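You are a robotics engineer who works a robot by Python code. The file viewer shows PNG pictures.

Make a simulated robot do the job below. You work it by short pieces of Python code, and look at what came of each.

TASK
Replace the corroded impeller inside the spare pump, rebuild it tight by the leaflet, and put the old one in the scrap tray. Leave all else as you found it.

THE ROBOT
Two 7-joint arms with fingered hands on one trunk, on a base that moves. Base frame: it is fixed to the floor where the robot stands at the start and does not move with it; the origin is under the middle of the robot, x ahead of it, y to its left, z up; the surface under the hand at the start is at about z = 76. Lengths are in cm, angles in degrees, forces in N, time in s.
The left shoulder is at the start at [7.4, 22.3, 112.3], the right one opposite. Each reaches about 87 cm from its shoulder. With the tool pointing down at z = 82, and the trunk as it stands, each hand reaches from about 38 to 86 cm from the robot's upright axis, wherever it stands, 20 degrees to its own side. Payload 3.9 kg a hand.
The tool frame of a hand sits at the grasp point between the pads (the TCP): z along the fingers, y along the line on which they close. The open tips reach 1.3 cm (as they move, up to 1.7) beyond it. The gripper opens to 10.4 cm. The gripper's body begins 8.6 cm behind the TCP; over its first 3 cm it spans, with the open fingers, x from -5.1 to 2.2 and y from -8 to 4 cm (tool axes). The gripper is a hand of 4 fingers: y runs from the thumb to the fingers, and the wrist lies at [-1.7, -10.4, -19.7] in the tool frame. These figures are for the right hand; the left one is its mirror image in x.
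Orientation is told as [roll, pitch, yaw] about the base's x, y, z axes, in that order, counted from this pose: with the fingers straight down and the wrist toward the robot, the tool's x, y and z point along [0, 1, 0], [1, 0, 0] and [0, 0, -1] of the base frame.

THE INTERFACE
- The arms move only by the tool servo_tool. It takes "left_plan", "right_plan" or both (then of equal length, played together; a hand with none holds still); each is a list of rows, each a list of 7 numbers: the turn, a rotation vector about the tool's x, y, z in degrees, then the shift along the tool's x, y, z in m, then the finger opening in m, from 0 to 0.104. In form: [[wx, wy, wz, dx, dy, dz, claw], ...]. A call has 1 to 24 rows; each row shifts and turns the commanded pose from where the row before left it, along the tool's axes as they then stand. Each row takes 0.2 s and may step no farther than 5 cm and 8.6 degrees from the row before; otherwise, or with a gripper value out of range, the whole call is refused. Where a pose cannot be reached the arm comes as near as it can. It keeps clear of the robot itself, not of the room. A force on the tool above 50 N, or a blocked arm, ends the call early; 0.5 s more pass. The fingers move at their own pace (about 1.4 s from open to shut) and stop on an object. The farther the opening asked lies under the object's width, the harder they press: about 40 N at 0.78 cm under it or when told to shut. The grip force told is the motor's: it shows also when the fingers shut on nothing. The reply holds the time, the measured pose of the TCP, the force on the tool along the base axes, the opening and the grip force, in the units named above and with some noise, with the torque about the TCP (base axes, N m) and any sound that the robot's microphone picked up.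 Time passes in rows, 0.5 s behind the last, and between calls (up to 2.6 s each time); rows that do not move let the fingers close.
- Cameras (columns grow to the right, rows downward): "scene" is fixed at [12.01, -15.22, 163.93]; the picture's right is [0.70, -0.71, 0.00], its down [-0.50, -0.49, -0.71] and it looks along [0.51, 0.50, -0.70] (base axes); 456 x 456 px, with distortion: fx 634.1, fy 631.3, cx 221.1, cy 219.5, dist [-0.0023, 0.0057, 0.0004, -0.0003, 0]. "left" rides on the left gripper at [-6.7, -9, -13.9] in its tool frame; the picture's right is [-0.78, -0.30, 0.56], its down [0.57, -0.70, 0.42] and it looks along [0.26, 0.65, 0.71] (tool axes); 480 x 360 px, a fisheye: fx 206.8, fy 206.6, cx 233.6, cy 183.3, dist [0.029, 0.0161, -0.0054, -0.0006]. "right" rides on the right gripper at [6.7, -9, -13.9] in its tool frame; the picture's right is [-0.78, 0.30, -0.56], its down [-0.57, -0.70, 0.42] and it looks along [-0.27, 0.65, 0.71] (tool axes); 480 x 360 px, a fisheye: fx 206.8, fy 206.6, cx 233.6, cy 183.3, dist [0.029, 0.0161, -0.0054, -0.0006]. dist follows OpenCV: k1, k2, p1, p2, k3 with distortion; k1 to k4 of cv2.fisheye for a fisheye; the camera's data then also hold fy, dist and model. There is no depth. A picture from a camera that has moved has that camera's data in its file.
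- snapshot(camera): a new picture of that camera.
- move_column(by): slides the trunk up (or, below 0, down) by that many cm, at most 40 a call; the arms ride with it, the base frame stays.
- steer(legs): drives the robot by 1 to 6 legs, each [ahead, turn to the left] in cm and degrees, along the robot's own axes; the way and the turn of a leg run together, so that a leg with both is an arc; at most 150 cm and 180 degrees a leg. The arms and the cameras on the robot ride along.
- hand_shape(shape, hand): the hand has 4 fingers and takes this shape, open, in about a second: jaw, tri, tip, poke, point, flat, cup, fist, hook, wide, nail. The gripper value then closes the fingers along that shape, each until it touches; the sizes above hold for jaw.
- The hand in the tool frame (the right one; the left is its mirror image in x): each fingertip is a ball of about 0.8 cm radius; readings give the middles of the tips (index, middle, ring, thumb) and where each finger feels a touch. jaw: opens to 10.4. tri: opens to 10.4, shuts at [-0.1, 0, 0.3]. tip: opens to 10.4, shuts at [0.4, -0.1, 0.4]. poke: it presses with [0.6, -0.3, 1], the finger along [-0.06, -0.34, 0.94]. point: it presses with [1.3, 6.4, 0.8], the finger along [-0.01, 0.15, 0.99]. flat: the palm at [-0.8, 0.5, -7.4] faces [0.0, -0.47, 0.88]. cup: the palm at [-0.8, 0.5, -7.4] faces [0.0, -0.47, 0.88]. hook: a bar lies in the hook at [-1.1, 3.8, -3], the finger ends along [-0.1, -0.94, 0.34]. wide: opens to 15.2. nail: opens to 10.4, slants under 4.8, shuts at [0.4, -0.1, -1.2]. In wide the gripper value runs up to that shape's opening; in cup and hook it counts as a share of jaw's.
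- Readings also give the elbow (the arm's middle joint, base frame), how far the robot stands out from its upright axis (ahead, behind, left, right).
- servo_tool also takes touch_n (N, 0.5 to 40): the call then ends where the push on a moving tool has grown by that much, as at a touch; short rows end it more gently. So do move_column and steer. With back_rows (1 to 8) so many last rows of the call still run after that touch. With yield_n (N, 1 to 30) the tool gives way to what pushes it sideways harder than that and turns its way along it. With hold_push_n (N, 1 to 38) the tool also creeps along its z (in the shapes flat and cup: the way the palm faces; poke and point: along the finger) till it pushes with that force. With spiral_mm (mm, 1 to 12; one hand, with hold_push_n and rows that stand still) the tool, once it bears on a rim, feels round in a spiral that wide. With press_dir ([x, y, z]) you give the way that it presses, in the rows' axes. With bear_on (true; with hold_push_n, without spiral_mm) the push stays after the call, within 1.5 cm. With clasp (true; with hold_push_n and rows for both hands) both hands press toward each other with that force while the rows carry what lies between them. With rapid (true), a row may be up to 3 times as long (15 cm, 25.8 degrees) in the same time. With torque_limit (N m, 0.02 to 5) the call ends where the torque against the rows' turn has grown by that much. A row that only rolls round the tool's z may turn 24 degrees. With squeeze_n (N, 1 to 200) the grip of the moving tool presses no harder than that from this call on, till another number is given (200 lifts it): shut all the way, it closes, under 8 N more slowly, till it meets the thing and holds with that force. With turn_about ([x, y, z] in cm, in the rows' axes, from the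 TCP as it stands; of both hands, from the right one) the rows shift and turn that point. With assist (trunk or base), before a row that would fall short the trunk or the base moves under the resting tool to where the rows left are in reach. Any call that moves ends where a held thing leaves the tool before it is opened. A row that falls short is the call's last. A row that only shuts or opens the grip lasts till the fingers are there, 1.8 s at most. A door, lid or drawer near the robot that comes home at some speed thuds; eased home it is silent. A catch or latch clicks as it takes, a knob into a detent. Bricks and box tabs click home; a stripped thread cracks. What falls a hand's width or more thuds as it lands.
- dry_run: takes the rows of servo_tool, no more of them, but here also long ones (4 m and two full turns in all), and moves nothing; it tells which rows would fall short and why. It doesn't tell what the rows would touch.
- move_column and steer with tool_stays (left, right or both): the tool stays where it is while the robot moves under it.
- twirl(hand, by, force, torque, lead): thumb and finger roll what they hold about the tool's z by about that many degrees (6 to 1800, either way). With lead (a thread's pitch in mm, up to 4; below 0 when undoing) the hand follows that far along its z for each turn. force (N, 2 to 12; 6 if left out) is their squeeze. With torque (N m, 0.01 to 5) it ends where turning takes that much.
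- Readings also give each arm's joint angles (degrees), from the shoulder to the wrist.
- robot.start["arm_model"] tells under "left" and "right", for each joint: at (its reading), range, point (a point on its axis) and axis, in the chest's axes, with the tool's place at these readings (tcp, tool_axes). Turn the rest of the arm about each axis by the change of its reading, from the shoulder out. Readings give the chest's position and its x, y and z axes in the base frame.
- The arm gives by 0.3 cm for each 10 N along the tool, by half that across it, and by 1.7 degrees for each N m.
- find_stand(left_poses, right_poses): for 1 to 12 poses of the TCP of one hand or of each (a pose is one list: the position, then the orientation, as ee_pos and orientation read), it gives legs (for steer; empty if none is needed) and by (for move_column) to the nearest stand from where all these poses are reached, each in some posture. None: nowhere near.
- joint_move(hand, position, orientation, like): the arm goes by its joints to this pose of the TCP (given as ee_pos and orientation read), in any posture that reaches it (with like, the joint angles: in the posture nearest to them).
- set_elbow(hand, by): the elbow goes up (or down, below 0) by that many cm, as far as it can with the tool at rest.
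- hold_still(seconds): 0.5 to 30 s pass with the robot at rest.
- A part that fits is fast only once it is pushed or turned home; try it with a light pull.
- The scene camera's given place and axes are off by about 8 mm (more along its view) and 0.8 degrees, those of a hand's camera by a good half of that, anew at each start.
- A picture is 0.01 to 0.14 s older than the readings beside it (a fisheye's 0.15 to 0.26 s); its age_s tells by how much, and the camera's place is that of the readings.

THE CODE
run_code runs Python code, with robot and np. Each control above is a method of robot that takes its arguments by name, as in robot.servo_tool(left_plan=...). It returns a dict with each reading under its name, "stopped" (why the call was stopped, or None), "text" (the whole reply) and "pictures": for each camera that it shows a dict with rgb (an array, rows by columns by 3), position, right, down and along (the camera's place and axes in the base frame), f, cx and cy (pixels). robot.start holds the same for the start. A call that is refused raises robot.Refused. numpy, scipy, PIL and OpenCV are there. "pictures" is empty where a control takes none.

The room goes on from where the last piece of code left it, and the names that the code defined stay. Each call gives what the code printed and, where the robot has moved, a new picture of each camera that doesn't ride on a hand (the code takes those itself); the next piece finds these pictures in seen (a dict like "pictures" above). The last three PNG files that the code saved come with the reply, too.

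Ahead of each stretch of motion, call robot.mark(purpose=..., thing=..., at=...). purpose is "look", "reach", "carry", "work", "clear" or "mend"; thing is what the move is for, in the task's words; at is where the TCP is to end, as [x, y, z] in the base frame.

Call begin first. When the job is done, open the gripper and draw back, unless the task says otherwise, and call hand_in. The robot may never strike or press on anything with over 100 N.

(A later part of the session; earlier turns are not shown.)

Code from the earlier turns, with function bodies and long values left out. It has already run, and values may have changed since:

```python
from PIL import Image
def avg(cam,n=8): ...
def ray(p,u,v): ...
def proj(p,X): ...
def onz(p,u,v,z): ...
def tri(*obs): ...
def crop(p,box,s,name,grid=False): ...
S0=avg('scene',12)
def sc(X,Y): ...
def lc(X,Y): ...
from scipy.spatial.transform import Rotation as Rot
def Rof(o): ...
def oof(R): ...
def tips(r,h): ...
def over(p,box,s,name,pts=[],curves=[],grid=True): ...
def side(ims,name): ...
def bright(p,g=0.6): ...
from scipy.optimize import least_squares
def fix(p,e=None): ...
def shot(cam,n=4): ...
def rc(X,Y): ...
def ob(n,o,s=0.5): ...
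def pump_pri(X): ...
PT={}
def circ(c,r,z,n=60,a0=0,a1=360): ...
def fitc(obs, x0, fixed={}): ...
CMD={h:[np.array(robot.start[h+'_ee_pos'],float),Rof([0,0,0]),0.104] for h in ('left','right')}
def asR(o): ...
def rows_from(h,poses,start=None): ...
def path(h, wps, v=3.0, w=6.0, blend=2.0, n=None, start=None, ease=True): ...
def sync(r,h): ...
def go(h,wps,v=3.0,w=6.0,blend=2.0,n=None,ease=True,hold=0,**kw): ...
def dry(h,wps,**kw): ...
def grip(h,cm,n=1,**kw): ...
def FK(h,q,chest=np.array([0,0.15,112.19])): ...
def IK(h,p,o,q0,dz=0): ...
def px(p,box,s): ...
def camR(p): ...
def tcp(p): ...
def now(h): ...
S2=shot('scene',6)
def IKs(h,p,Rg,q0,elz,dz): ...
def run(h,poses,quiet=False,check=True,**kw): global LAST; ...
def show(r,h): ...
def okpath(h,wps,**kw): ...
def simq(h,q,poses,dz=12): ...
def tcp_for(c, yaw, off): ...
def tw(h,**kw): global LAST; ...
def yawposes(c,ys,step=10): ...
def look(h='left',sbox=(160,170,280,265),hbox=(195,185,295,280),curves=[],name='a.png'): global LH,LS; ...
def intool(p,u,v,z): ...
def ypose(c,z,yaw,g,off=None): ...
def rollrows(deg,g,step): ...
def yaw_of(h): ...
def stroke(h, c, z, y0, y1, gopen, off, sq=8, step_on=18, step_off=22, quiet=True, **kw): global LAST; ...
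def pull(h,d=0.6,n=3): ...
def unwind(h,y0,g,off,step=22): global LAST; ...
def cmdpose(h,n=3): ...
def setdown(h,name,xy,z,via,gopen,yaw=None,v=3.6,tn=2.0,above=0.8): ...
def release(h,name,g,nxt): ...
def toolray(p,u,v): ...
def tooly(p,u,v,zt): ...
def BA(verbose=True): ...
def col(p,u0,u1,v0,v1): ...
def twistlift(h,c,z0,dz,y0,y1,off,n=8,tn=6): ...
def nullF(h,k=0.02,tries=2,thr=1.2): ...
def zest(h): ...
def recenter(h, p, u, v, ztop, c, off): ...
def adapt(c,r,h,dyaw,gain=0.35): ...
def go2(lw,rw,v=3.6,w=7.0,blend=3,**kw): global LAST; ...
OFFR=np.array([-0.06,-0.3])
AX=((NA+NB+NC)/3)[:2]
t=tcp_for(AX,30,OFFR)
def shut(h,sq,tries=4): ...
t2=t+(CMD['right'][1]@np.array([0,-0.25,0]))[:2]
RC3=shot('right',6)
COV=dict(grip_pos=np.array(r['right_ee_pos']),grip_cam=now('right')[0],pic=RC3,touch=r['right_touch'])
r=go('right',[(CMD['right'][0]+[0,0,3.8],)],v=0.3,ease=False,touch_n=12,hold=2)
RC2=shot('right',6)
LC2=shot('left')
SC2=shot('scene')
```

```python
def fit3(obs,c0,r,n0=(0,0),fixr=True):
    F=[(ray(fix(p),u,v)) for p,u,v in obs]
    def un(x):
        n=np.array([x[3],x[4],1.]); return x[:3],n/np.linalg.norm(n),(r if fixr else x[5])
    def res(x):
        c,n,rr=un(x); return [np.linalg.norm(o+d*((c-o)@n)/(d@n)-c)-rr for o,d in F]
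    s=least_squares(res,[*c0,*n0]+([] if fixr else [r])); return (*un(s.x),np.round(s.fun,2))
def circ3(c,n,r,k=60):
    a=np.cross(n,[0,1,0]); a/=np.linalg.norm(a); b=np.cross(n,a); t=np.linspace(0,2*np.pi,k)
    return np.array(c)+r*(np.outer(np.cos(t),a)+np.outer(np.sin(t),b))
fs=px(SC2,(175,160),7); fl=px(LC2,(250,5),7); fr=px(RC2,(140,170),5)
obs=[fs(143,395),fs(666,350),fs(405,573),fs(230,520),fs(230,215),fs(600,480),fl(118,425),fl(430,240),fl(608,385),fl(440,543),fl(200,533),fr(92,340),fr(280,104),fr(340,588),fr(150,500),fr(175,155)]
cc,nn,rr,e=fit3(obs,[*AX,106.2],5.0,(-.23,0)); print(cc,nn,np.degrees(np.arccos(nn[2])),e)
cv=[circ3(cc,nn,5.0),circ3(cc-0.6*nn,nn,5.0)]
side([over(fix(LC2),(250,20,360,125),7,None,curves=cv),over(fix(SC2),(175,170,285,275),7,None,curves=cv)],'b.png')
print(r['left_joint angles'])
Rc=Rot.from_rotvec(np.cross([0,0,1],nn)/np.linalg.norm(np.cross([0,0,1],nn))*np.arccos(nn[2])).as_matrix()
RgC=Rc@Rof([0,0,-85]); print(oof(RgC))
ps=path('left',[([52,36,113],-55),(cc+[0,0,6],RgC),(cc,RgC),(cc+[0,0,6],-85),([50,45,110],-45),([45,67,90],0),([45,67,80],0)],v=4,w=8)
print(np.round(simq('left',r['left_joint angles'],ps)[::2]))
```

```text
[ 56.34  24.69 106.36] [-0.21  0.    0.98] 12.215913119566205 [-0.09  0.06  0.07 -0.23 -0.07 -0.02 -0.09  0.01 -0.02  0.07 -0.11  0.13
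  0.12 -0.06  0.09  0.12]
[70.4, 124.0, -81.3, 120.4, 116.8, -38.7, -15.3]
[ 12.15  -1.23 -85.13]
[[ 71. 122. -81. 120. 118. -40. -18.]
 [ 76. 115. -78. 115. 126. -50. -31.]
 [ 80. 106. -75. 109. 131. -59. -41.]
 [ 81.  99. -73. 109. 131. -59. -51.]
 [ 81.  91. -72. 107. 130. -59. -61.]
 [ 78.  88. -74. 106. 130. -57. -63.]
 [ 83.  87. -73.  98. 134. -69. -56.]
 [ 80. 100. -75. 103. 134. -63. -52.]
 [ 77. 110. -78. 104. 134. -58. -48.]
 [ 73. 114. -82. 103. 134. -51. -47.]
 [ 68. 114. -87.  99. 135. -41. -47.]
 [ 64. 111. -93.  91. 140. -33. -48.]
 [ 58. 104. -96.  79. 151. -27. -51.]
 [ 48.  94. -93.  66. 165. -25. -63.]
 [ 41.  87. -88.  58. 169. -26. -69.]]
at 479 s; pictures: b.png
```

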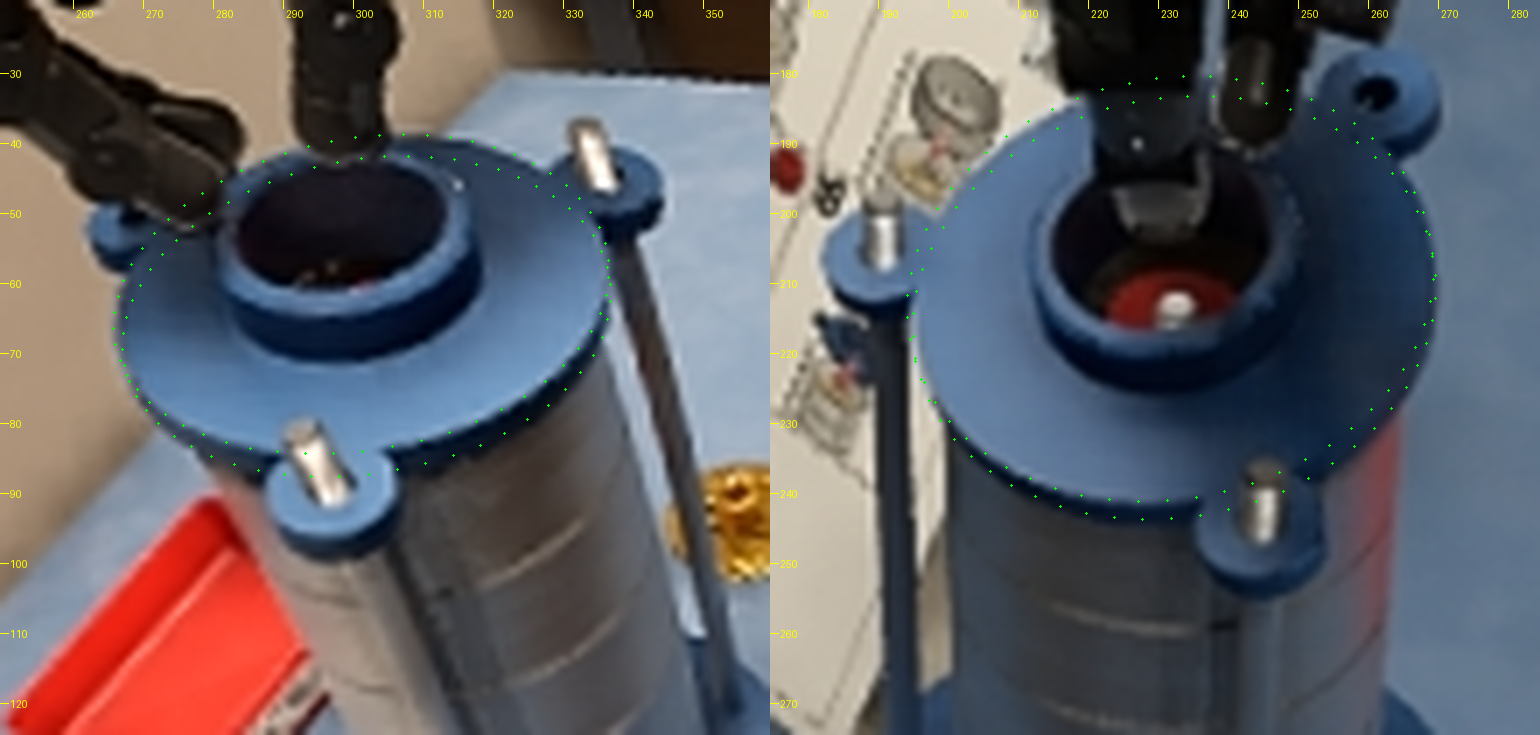

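```python
RgC=Rc@Rof([0,0,-84.5])
gC=cc-0.1*nn-RgC@np.array([0.1,-0.2,0])
robot.mark(purpose='mend',thing='pump cover',at=[*map(float,gC)])
r=robot.hand_shape(shape='wide',hand='left'); CMD['left'][2]=0.152; print(r['left_fingertips'],r['left_grip_width'])
CMD['right'][1]=Rof([0,0,30]); CMD['right'][2]=0.02
p=CMD['right'][0]
r=go2([([47,46,111],-30,13),([52,36,115],-60,12),(gC+7*nn,RgC,11.6),(gC+3.2*nn,RgC,11.6)],[(p+[0,0,5],),([55,12,116],),([54,1,114],)],v=3.2)
print(r['left_fingertips'],r['left_elbow'])
r=robot.set_elbow(hand='left',by=-12); LAST=r; show(r,'left'); print(r['left_elbow'])
LH=shot('left'); RH=shot('right'); LS=shot('scene')
side([over(fix(LH),(170,160,340,330),4.5,None,curves=cv[:1],pts=tips(r,'left')),over(fix(LS),(175,140,300,275),5.5,None,curves=cv[:1],pts=tips(r,'left'))],'a.png')
```

```text
[[-1.46, 8.13, -1.45], [1.14, 8.06, -1.12], [3.5, 7.4, -1.02], [0.04, -8.21, -1.2]] 14.42
left t 482.6 stop: None pos [55.69, 24.96, 109.67] ori [12.0, -1.6, -84.5] F [0.1, -0.1, 0.0] T [-0.01, -0.02, 0.0] w 11.49 gf 0.1 | cmd [ 55.61  24.49 109.38] | settled [ 55.71  24.95 109.72] | q [ 79  92 -72 109 130 -56 -62]
right t 482.6 stop: None pos [53.9, 0.67, 114.17] ori [-0.1, 0.0, 30.0] F [0.7, -0.8, 0.7] T [-0.02, -0.02, -0.05] w 1.8 gf 0.0 | cmd [ 54.   1. 114.] | settled [ 53.84   0.91 114.36] | q [  81   55  -58  101 -104   71 -145]
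[[-1.25, 6.54, -0.08], [1.05, 6.57, 0.14], [3.48, 6.58, -0.33], [0.02, -6.63, -0.16]] [19.46, 48.17, 132.75]
left t 484.3 stop: None pos [55.69, 24.99, 109.68] ori [12.0, -1.7, -84.4] F [-0.1, 0.7, -0.3] T [0.01, -0.02, 0.02] w 11.48 gf 0.1 | cmd [ 55.61  24.49 109.38] | settled [ 55.71  24.98 109.73] | q [ 38  76 -21 109 109 -73 -52]
[19.91, 48.81, 121.64]
at 484 s; pictures: scene, a.png
```

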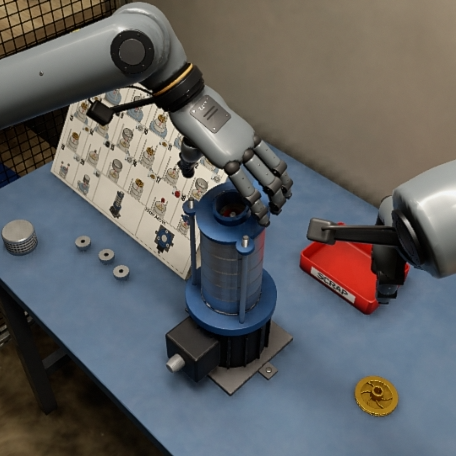

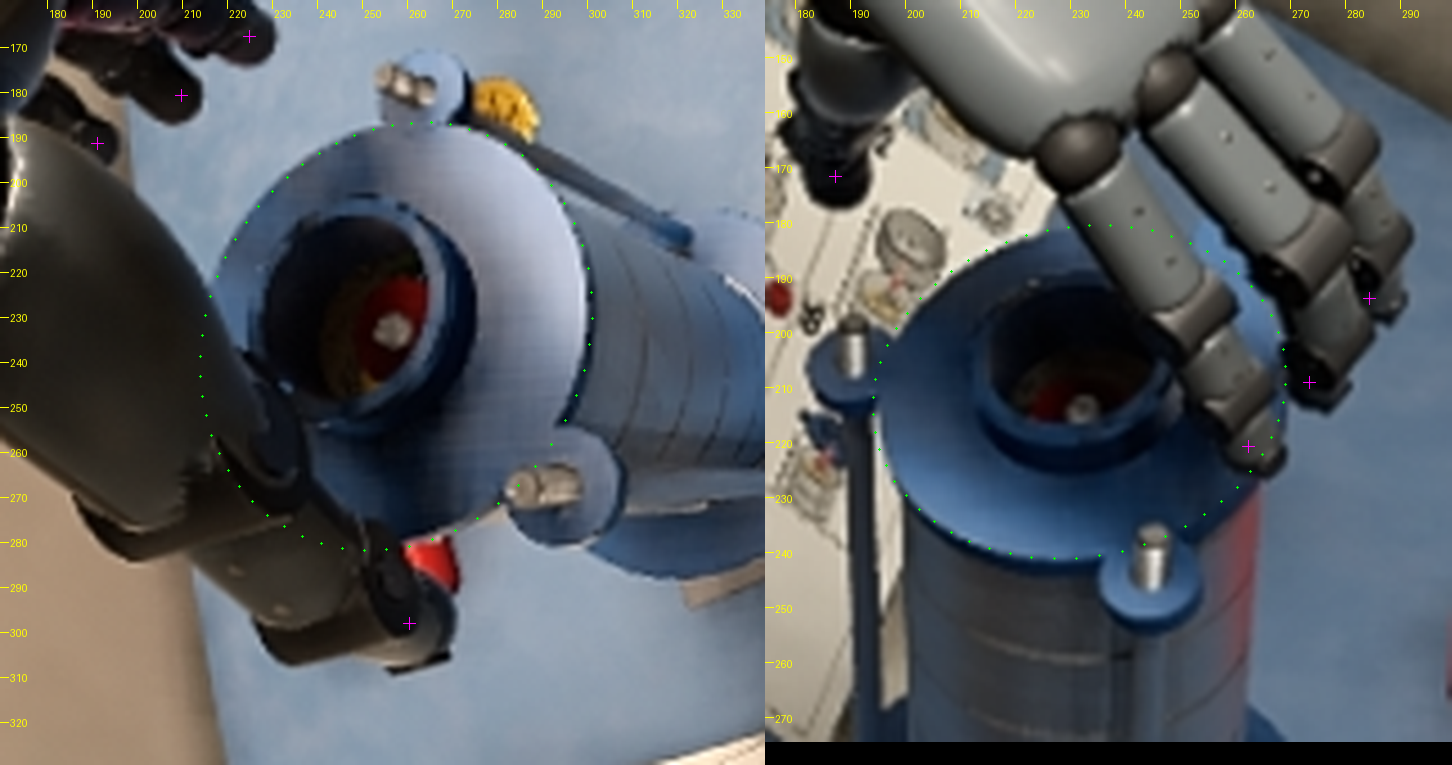

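```python
def soft(h,k=0.85):
    a=0.5*(np.array(LAST[h+'_ee_pos'])+now(h)[0]); CMD[h][0]=CMD[h][0]+k*(a-CMD[h][0])
    R=now(h)[1]; CMD[h][1]=Rot.from_rotvec(k*Rot.from_matrix(R@CMD[h][1].T).as_rotvec()).as_matrix()@CMD[h][1]
soft('left'); soft('right')
gC=cc-0.2*nn-RgC@np.array([0.1,-0.15,0])
r=go('left',[(gC+2*nn,RgC),(gC,RgC)],v=0.8,blend=0.4,touch_n=2.5)
if not r['stopped']: r=shut('left',18)
LH=shot('left'); RH=shot('right'); LS=shot('scene')
side([over(fix(LH),(170,150,340,320),4.5,None,pts=tips(r,'left')),over(fix(LS),(175,140,300,275),5.5,None,pts=tips(r,'left'))],'a.png')
over(fix(RH),(10,30,170,200),5,'b.png')
```

```text
left t 486.4 stop: None pos [56.23, 24.62, 106.22] ori [12.2, -1.2, -84.4] F [0.0, 0.4, -0.3] T [0.0, 0.03, 0.0] w 11.48 gf 0.1 | cmd [ 56.3   24.53 106.15] | settled [ 56.16  24.58 106.16] | q [ 36  74 -24 109 105 -70 -53]
left t 487.9 stop: None pos [56.21, 24.53, 106.31] ori [12.4, -1.2, -84.3] F [-0.9, 1.6, 0.9] T [0.11, 0.0, 0.09] w 9.22 gf 17.8 | cmd [ 56.3   24.53 106.15] | settled [ 56.2   24.64 106.25] | q [ 36  74 -24 109 105 -70 -53]
   > left_mean force: [-0.36, -0.21, 0.07]
   > left_touch: [[-0.91, 4.82, -0.17], [1.07, 4.82, 0.47], -, [0.12, -4.89, -0.03]]
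   tips [[-1.19, 5.48, 0.43], [1.13, 5.47, 0.36], [3.43, 4.91, 0.03], [-0.03, -5.51, 0.29]]
at 488 s; pictures: scene, a.png, b.png
```

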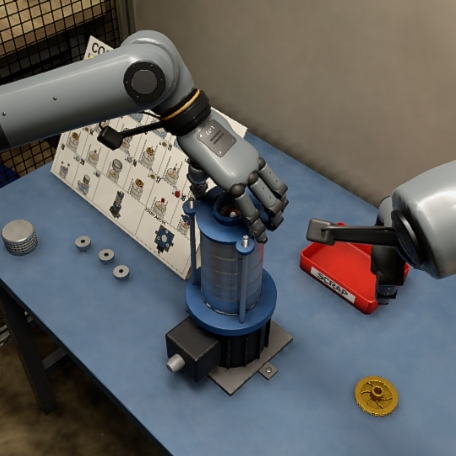

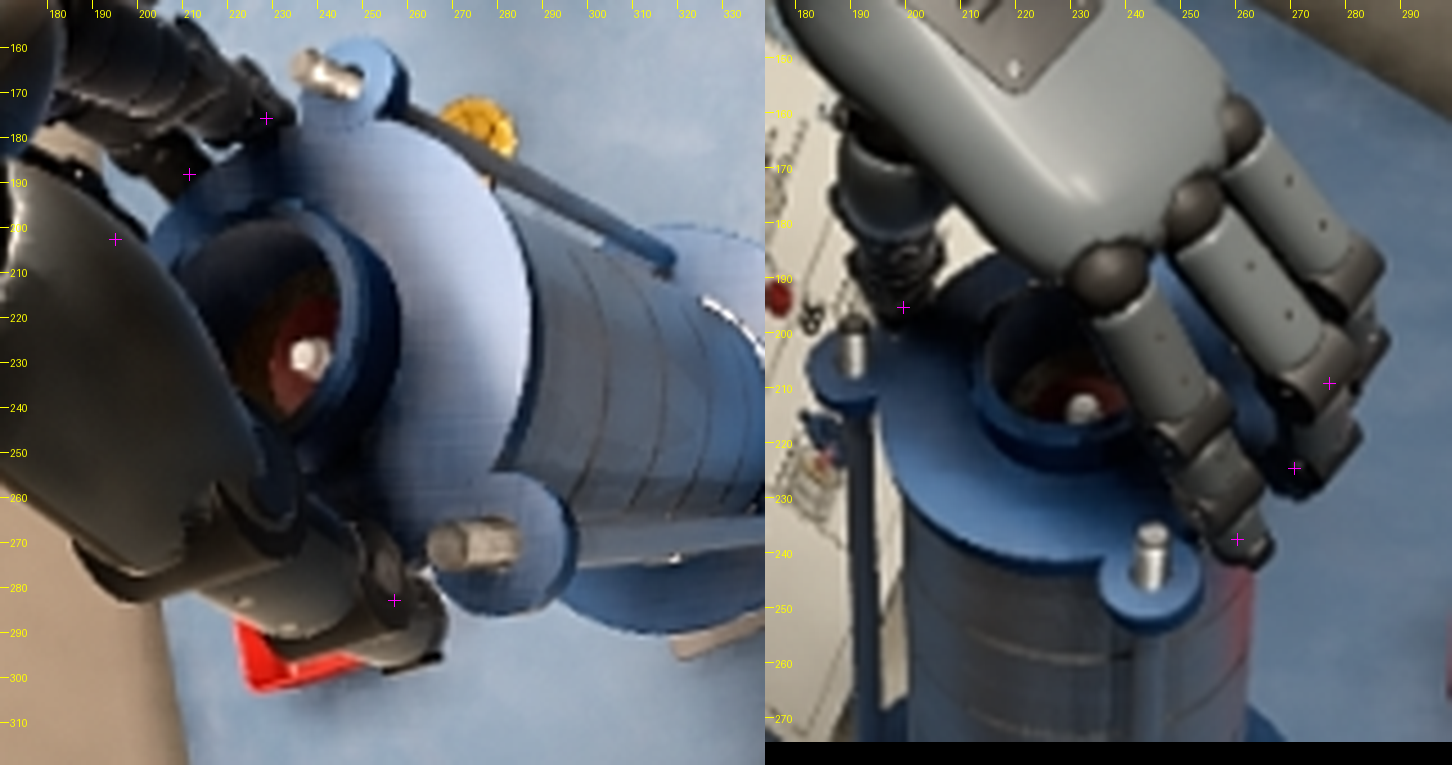

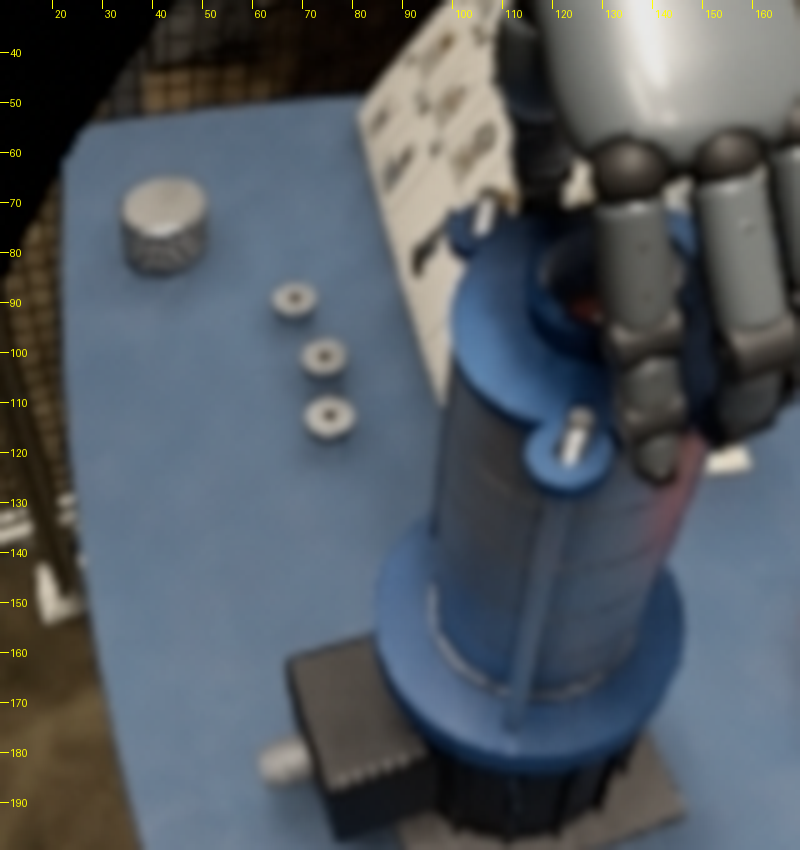

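```python
robot.mark(purpose='work',thing='pump cover',at=[56.45,24.53,110.5])
p=CMD['left'][0]
r=go('left',[(p+[0.15,0,1.9],-84.5),(p+[0.15,0,4.4],-84.5)],v=0.3,w=2.0,blend=0.2,ease=False,touch_n=9,hold=2); print(r['left_fingertips'])
LH=shot('left',6); RH=shot('right',6); LS=shot('scene',6)
side([over(fix(LH),(170,150,340,320),4.5,None,pts=tips(r,'left')),over(fix(LS),(175,140,300,275),5.5,None,pts=tips(r,'left'))],'a.png')
over(fix(RH),(70,30,200,150),7,'b.png')
```

```text
left t 492.1 stop: None pos [56.47, 24.3, 110.41] ori [0.1, 0.0, -84.6] F [-1.0, 0.6, -4.0] T [0.02, 0.02, -0.01] w 9.21 gf 17.9 | cmd [ 56.45  24.53 110.55] | settled [ 56.4   24.45 110.42] | q [ 49  68 -27  97 111 -86 -47]
   > left_mean force: [-0.04, -0.09, -4.14]
   > left_touch: [[-0.94, 4.77, 0.28], [1.13, 4.87, 0.46], -, [0.19, -4.84, 0.21]]
[[-1.23, 5.43, 0.42], [1.05, 5.36, 0.37], [3.43, 4.91, 0.03], [-0.03, -5.51, 0.29]]
at 492 s; pictures: scene, a.png, b.png
```

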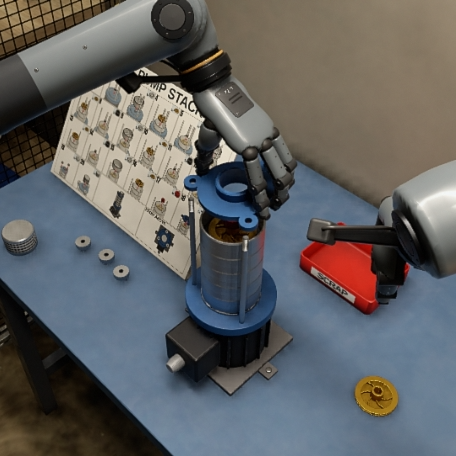

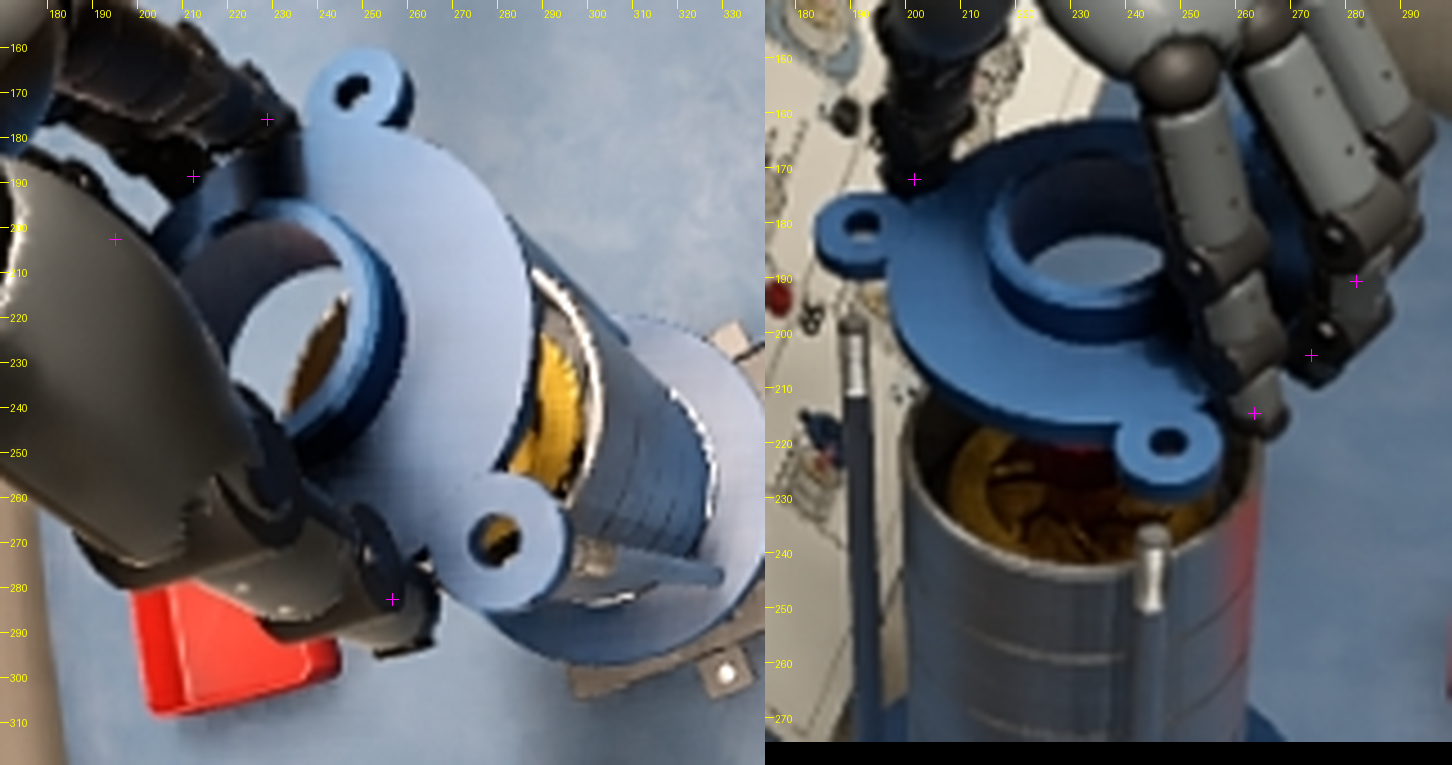

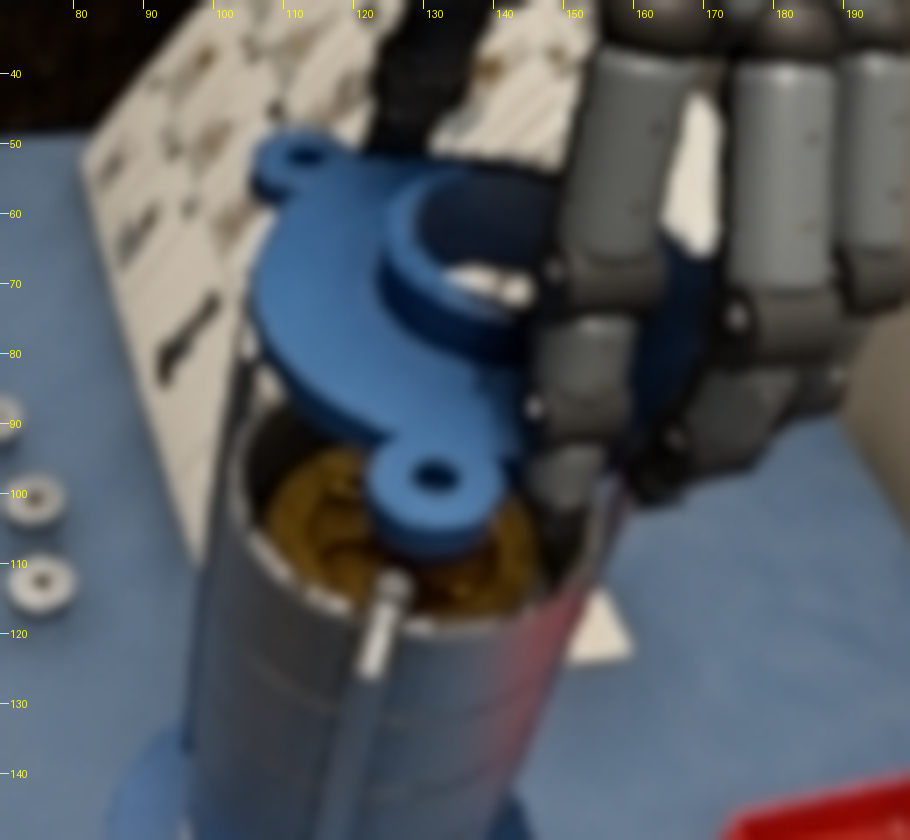

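```python
COVH=dict(L=LH,R=RH,S=LS,pos=now('left'))
over(fix(LS),(0,210,50,265),12,'b.png')
cS=onz(fix(LS),18.2,231.2,79.7); print(cS)
cS=np.array([44.7,67.7])
robot.mark(purpose='carry',thing='pump cover',at=[*cS,80.5])
p=CMD['left'][0]
r=go('left',[(p+[0,0,0.8],),([53,42,110],-55),([48,56,91],-15),([*cS,86.5],5),([*cS,83.5],5)],v=3.0,w=6,blend=2.5,squeeze_n=26,hold=1); print(r['left_fingertips'])
LH=shot('left',6); LS=shot('scene',6)
side([over(fix(LH),(150,140,340,330),4,None,curves=[circ(cS,2.9,79.7),circ(cS,2.95,75.9)]),over(fix(LS),(0,170,100,275),7,None,curves=[circ(cS,2.9,79.7),circ(cS,2.95,75.9)])],'a.png')
over(fix(LS),(180,170,290,275),9,'c.png')
```

```text
[44.62 67.33 79.7 ]
left t 493.6 stop: stopped in row 6 (left hand): the held thing left the tool; the commanded pose is now the measured one pos [54.76, 33.26, 111.05] ori [0.1, -0.2, -69.2] F [0.3, 0.4, 0.3] T [0.04, 0.01, 0.02] w 3.84 gf 0.1 | cmd [ 54.76  33.26 111.05] | settled [ 54.8   33.26 110.92] | q [ 36  82 -18 100 115 -80 -44]
   > heard: thud
   > stopped in row 6 (left hand): the held thing left the tool; the commanded pose is now the measured one
[[-1.14, 4.26, 0.39], [1.16, 3.01, 0.42], [3.25, 4.14, 0.05], [-0.03, -1.72, 0.34]]
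at 494 s; pictures: scene, b.png, a.png, c.png
```

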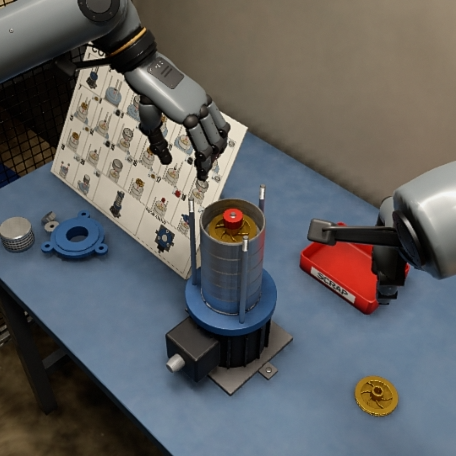

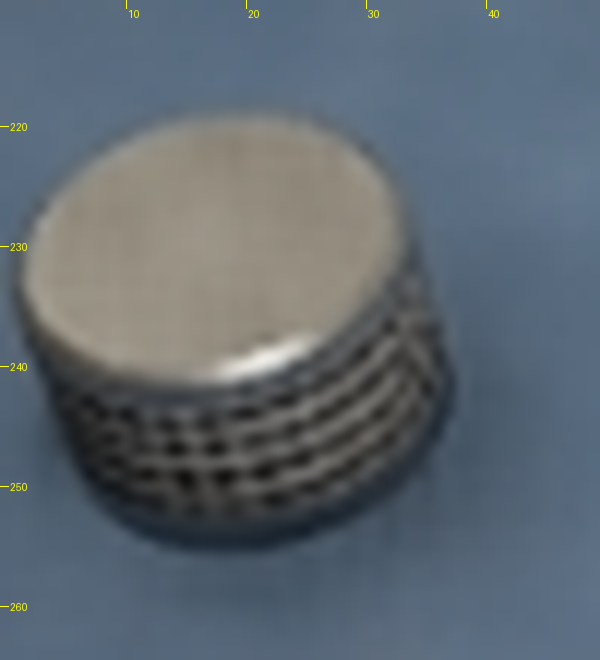

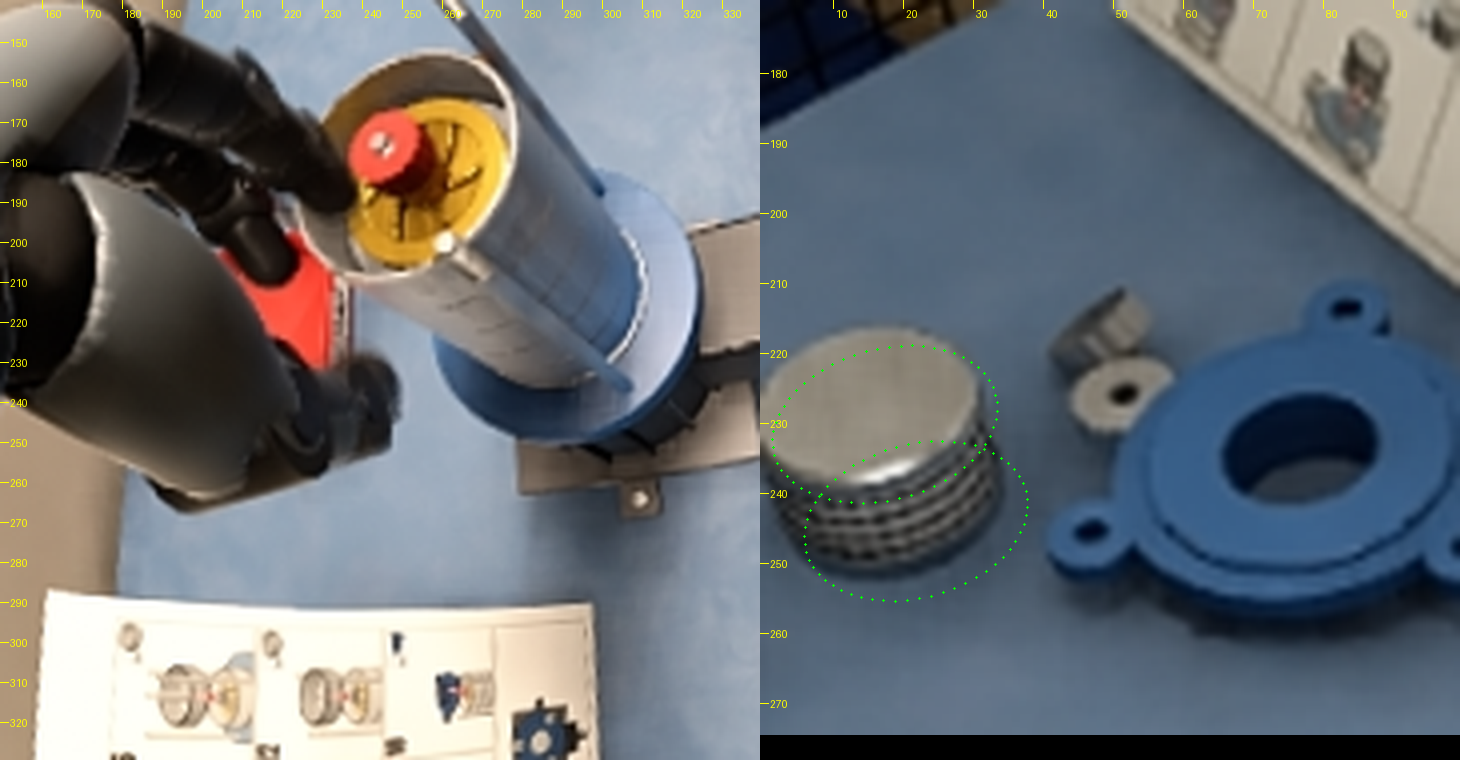

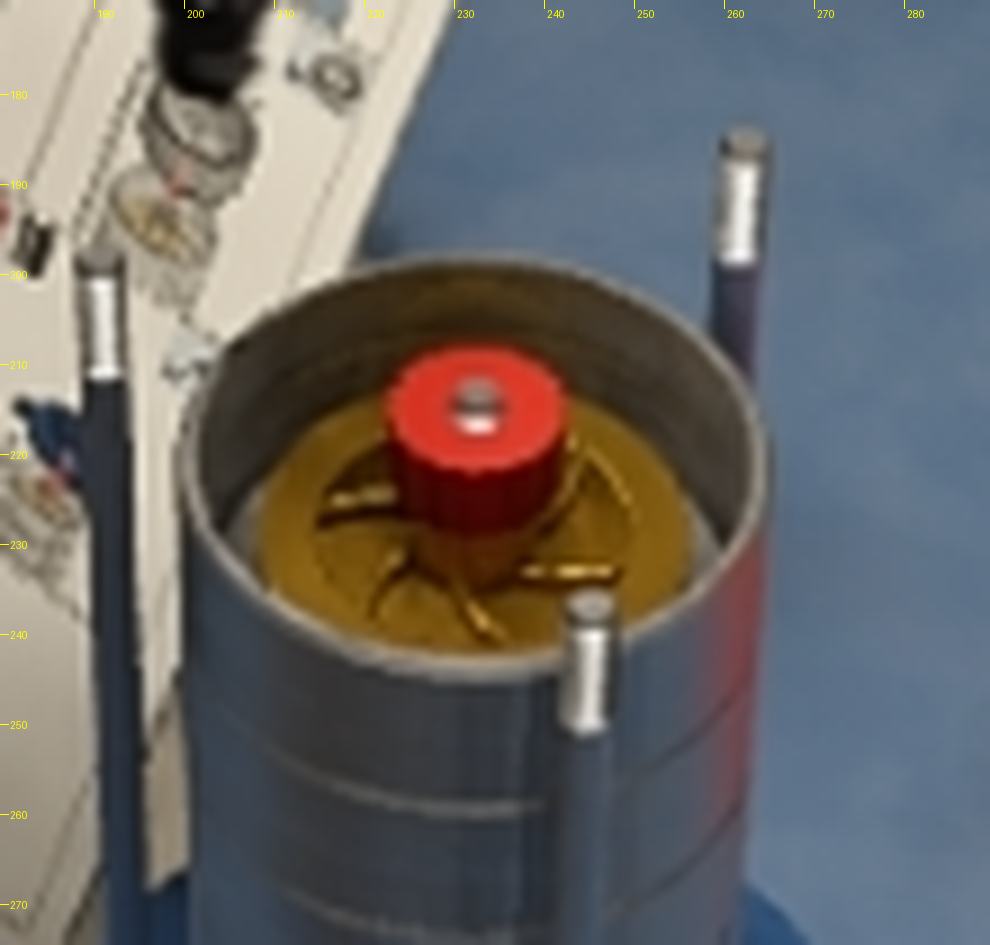

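```python
sync(r,'left')
SM=shot('scene',12); RM=shot('right',10); LM=shot('left',6)
over(fix(SM),(0,180,150,300),9,'a.png')
over(fix(RM),(10,40,130,140),9,'b.png')
side([Image.fromarray(LM['rgb']).resize((800,600),Image.LANCZOS),Image.fromarray(RM['rgb']).resize((800,600),Image.LANCZOS)],'c.png')
```

```text
at 495 s; pictures: a.png, b.png, c.png
```

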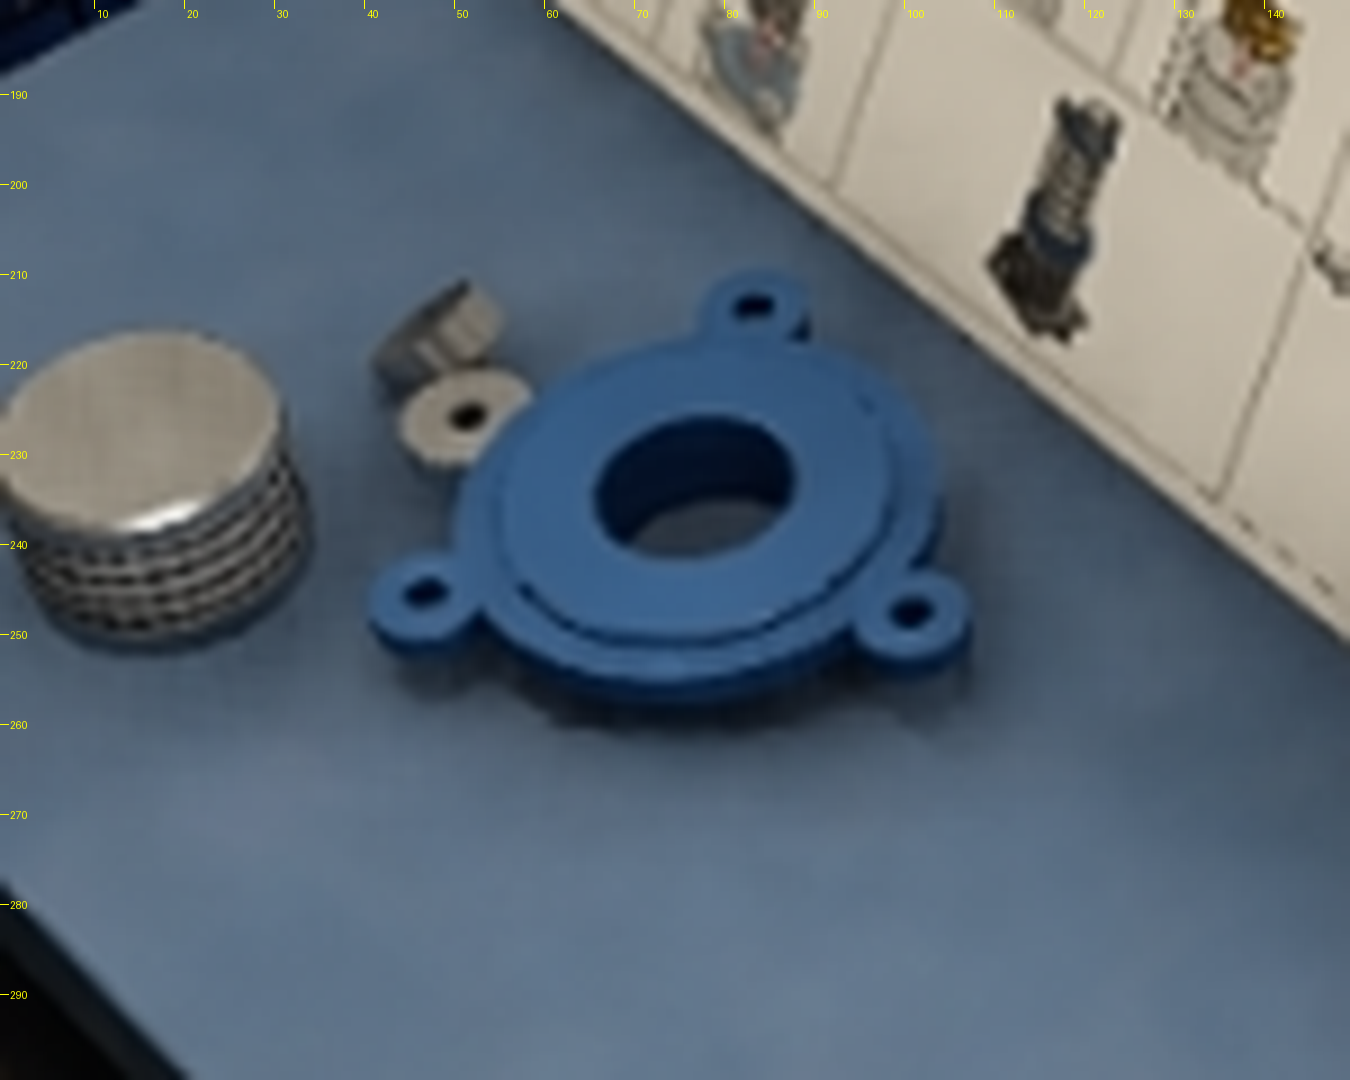

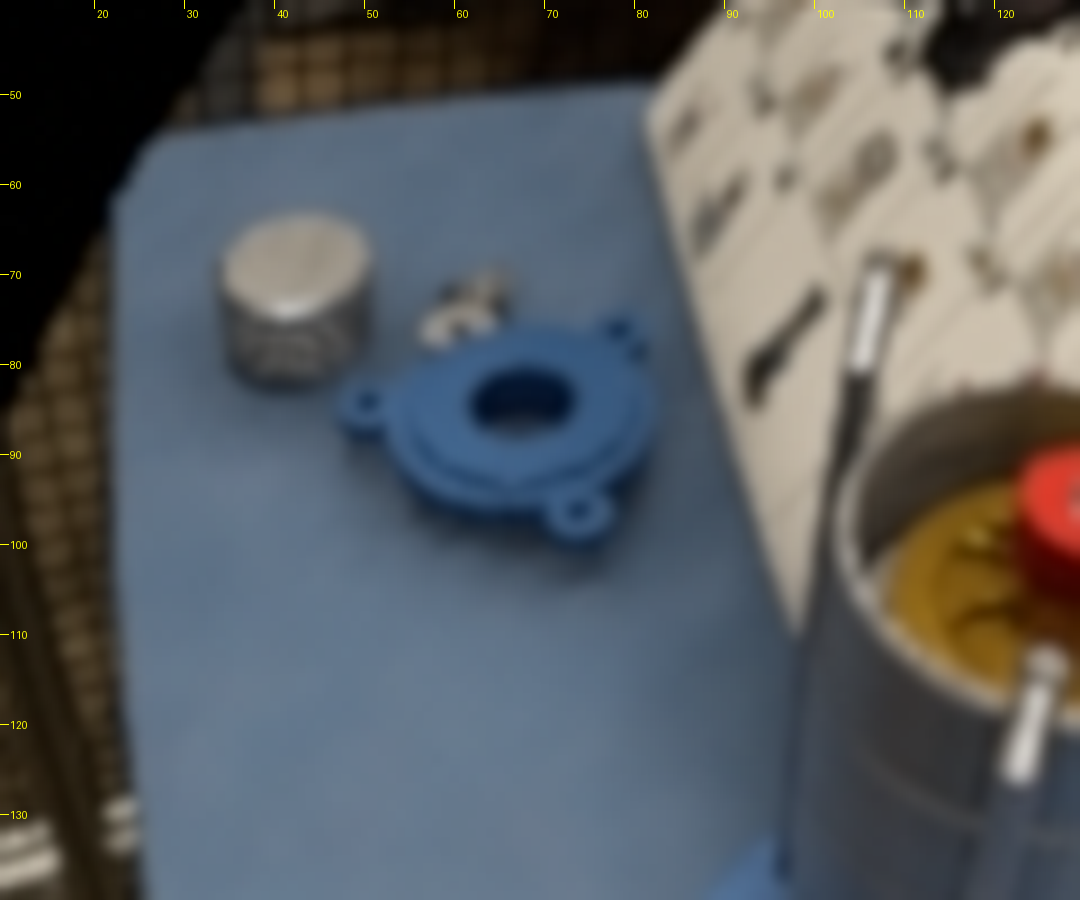

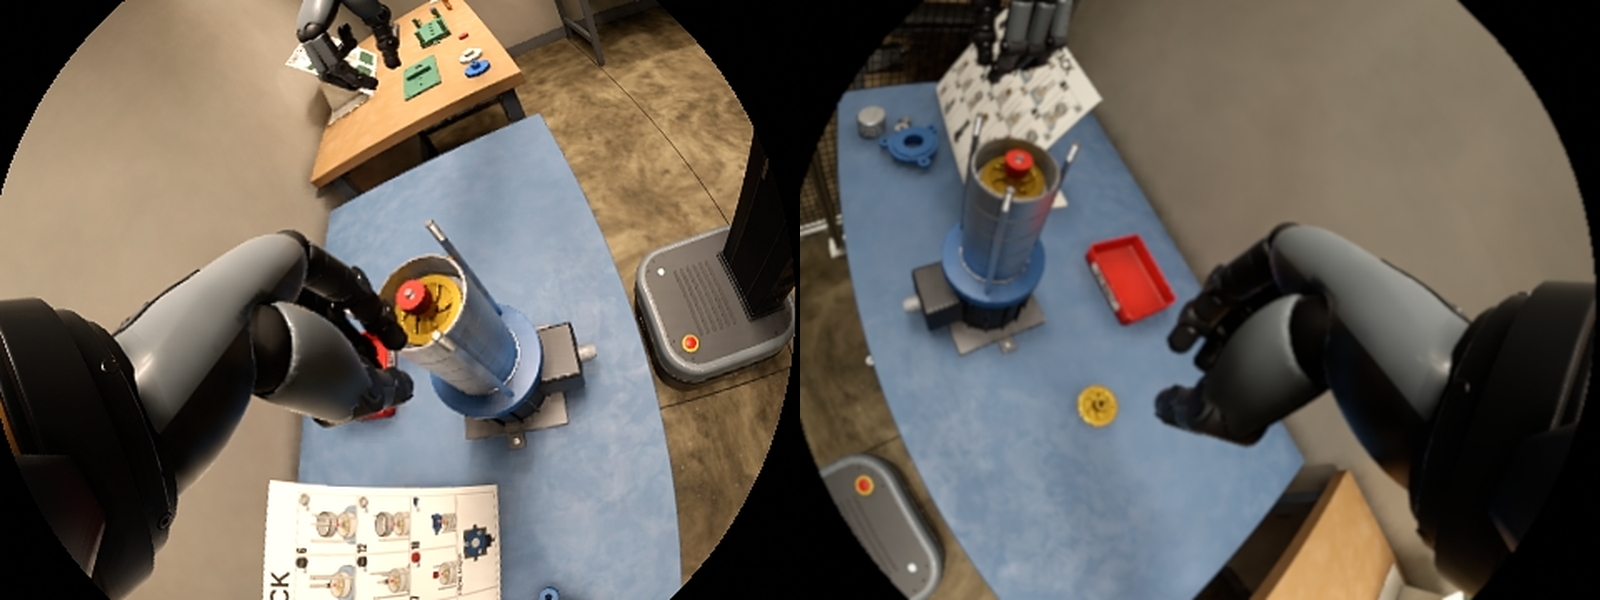

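```python
side([over(fix(COVH['R']),(0,120,120,330),4.5,None),over(fix(RM),(0,120,120,330),4.5,None)],'a.png')
d=np.abs(SM['rgb'].astype(int)-COVH['S']['rgb']).max(2); d2=np.abs(RM['rgb'].astype(int)-COVH['R']['rgb']).max(2)
side([Image.fromarray(np.clip(d*4,0,255).astype(np.uint8)).convert('RGB').resize((800,800)),Image.fromarray(np.clip(d2*4,0,255).astype(np.uint8)).convert('RGB').resize((800,600))],'b.png')
```

```text
at 495 s; pictures: a.png, b.png
```

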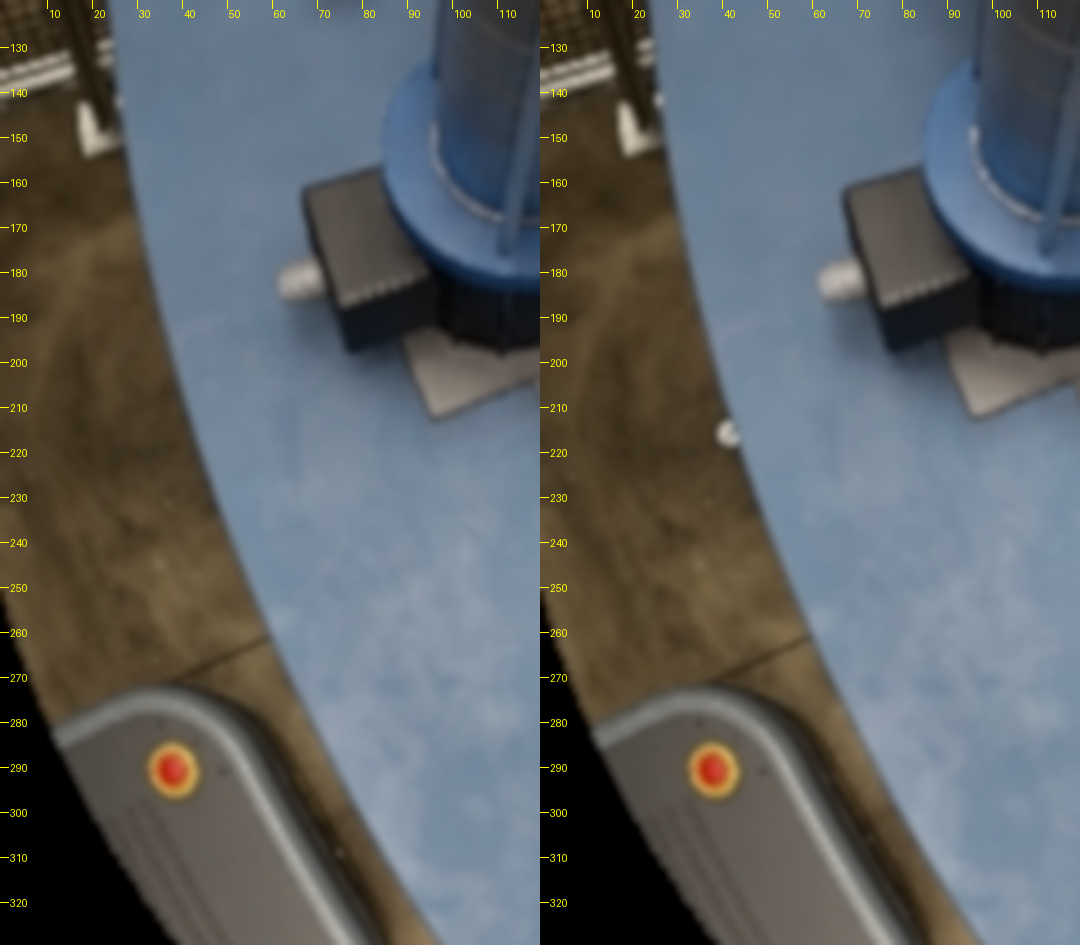

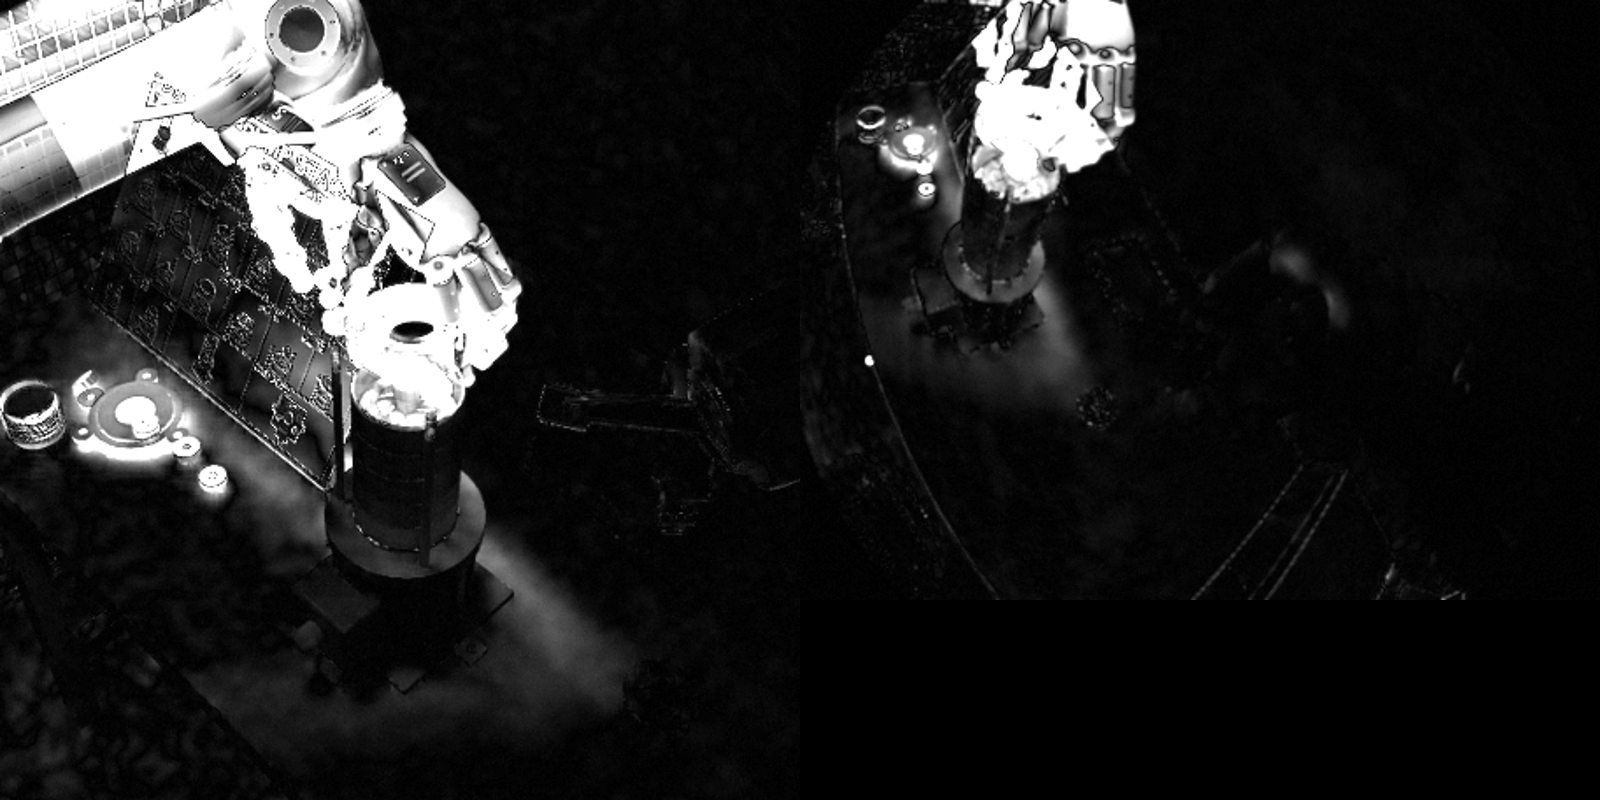

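```python
print('floor nut',onz(fix(RM),41.5,215.7,1.5),onz(fix(RM),41.5,215.7,25))
nf=onz(fix(RM),41.5,215.7,1.5)
print(proj(fix(SM),nf),proj(fix(LM),nf))
fs=px(SM,(0,180),9); fr=px(RM,(10,40),9)
def F(o): return (fix(o[0]),o[1],o[2])
for nm,a,b in [('ear far',fs(754,305),fr(619,329)),('ear left',fs(426,593),fr(367,402)),('ear right',fs(912,612),fr(578,511)),('bore',fs(695,488),fr(523,402)),('nut flat',fs(467,417),fr(460,330)),('nut side',fs(440,330),fr(480,290))]:
    print(nm,tri(F(a),F(b)))
print('strainer',onz(*F(fs(138,425)),79.7))
print('leaflet corner',onz(fix(SM),185.5,279.5,76.2),PT['lBR'])
side([over(fix(S0),(160,255,200,290),15,None),over(fix(SM),(160,255,200,290),15,None)],'a.png')
side([over(fix(S2),(40,25,110,185),5,None),over(fix(SM),(40,25,110,185),5,None)],'b.png')
print(robot.find_stand(left_poses=[[*map(float,nf[:2]),1.6,0,0,30]])['text'])
```

```text
floor nut [26.37 50.28  1.5 ] [29.42 41.36 25.  ]
[[ 63.55 524.1 ]] [[400.95 294.95]]
ear far (array([56.46, 63.5 , 78.66]), [0.0, 0.0])
ear left (array([46.67, 61.52, 78.65]), [0.01, 0.01])
ear right (array([53.29, 54.06, 78.62]), [0.0, 0.0])
bore (array([52.22, 59.85, 78.86]), [0.02, 0.02])
nut flat (array([50.68, 66.12, 77.55]), [0.0, 0.0])
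nut side (array([51.84, 68.86, 77.3 ]), [0.1, 0.1])
strainer [44.83 68.77 79.7 ]
leaflet corner [60.23 39.   76.2 ] [60.05 39.02 76.2 ]
legs: []
by: -60.0
at 495 s; pictures: scene, a.png, b.png
```

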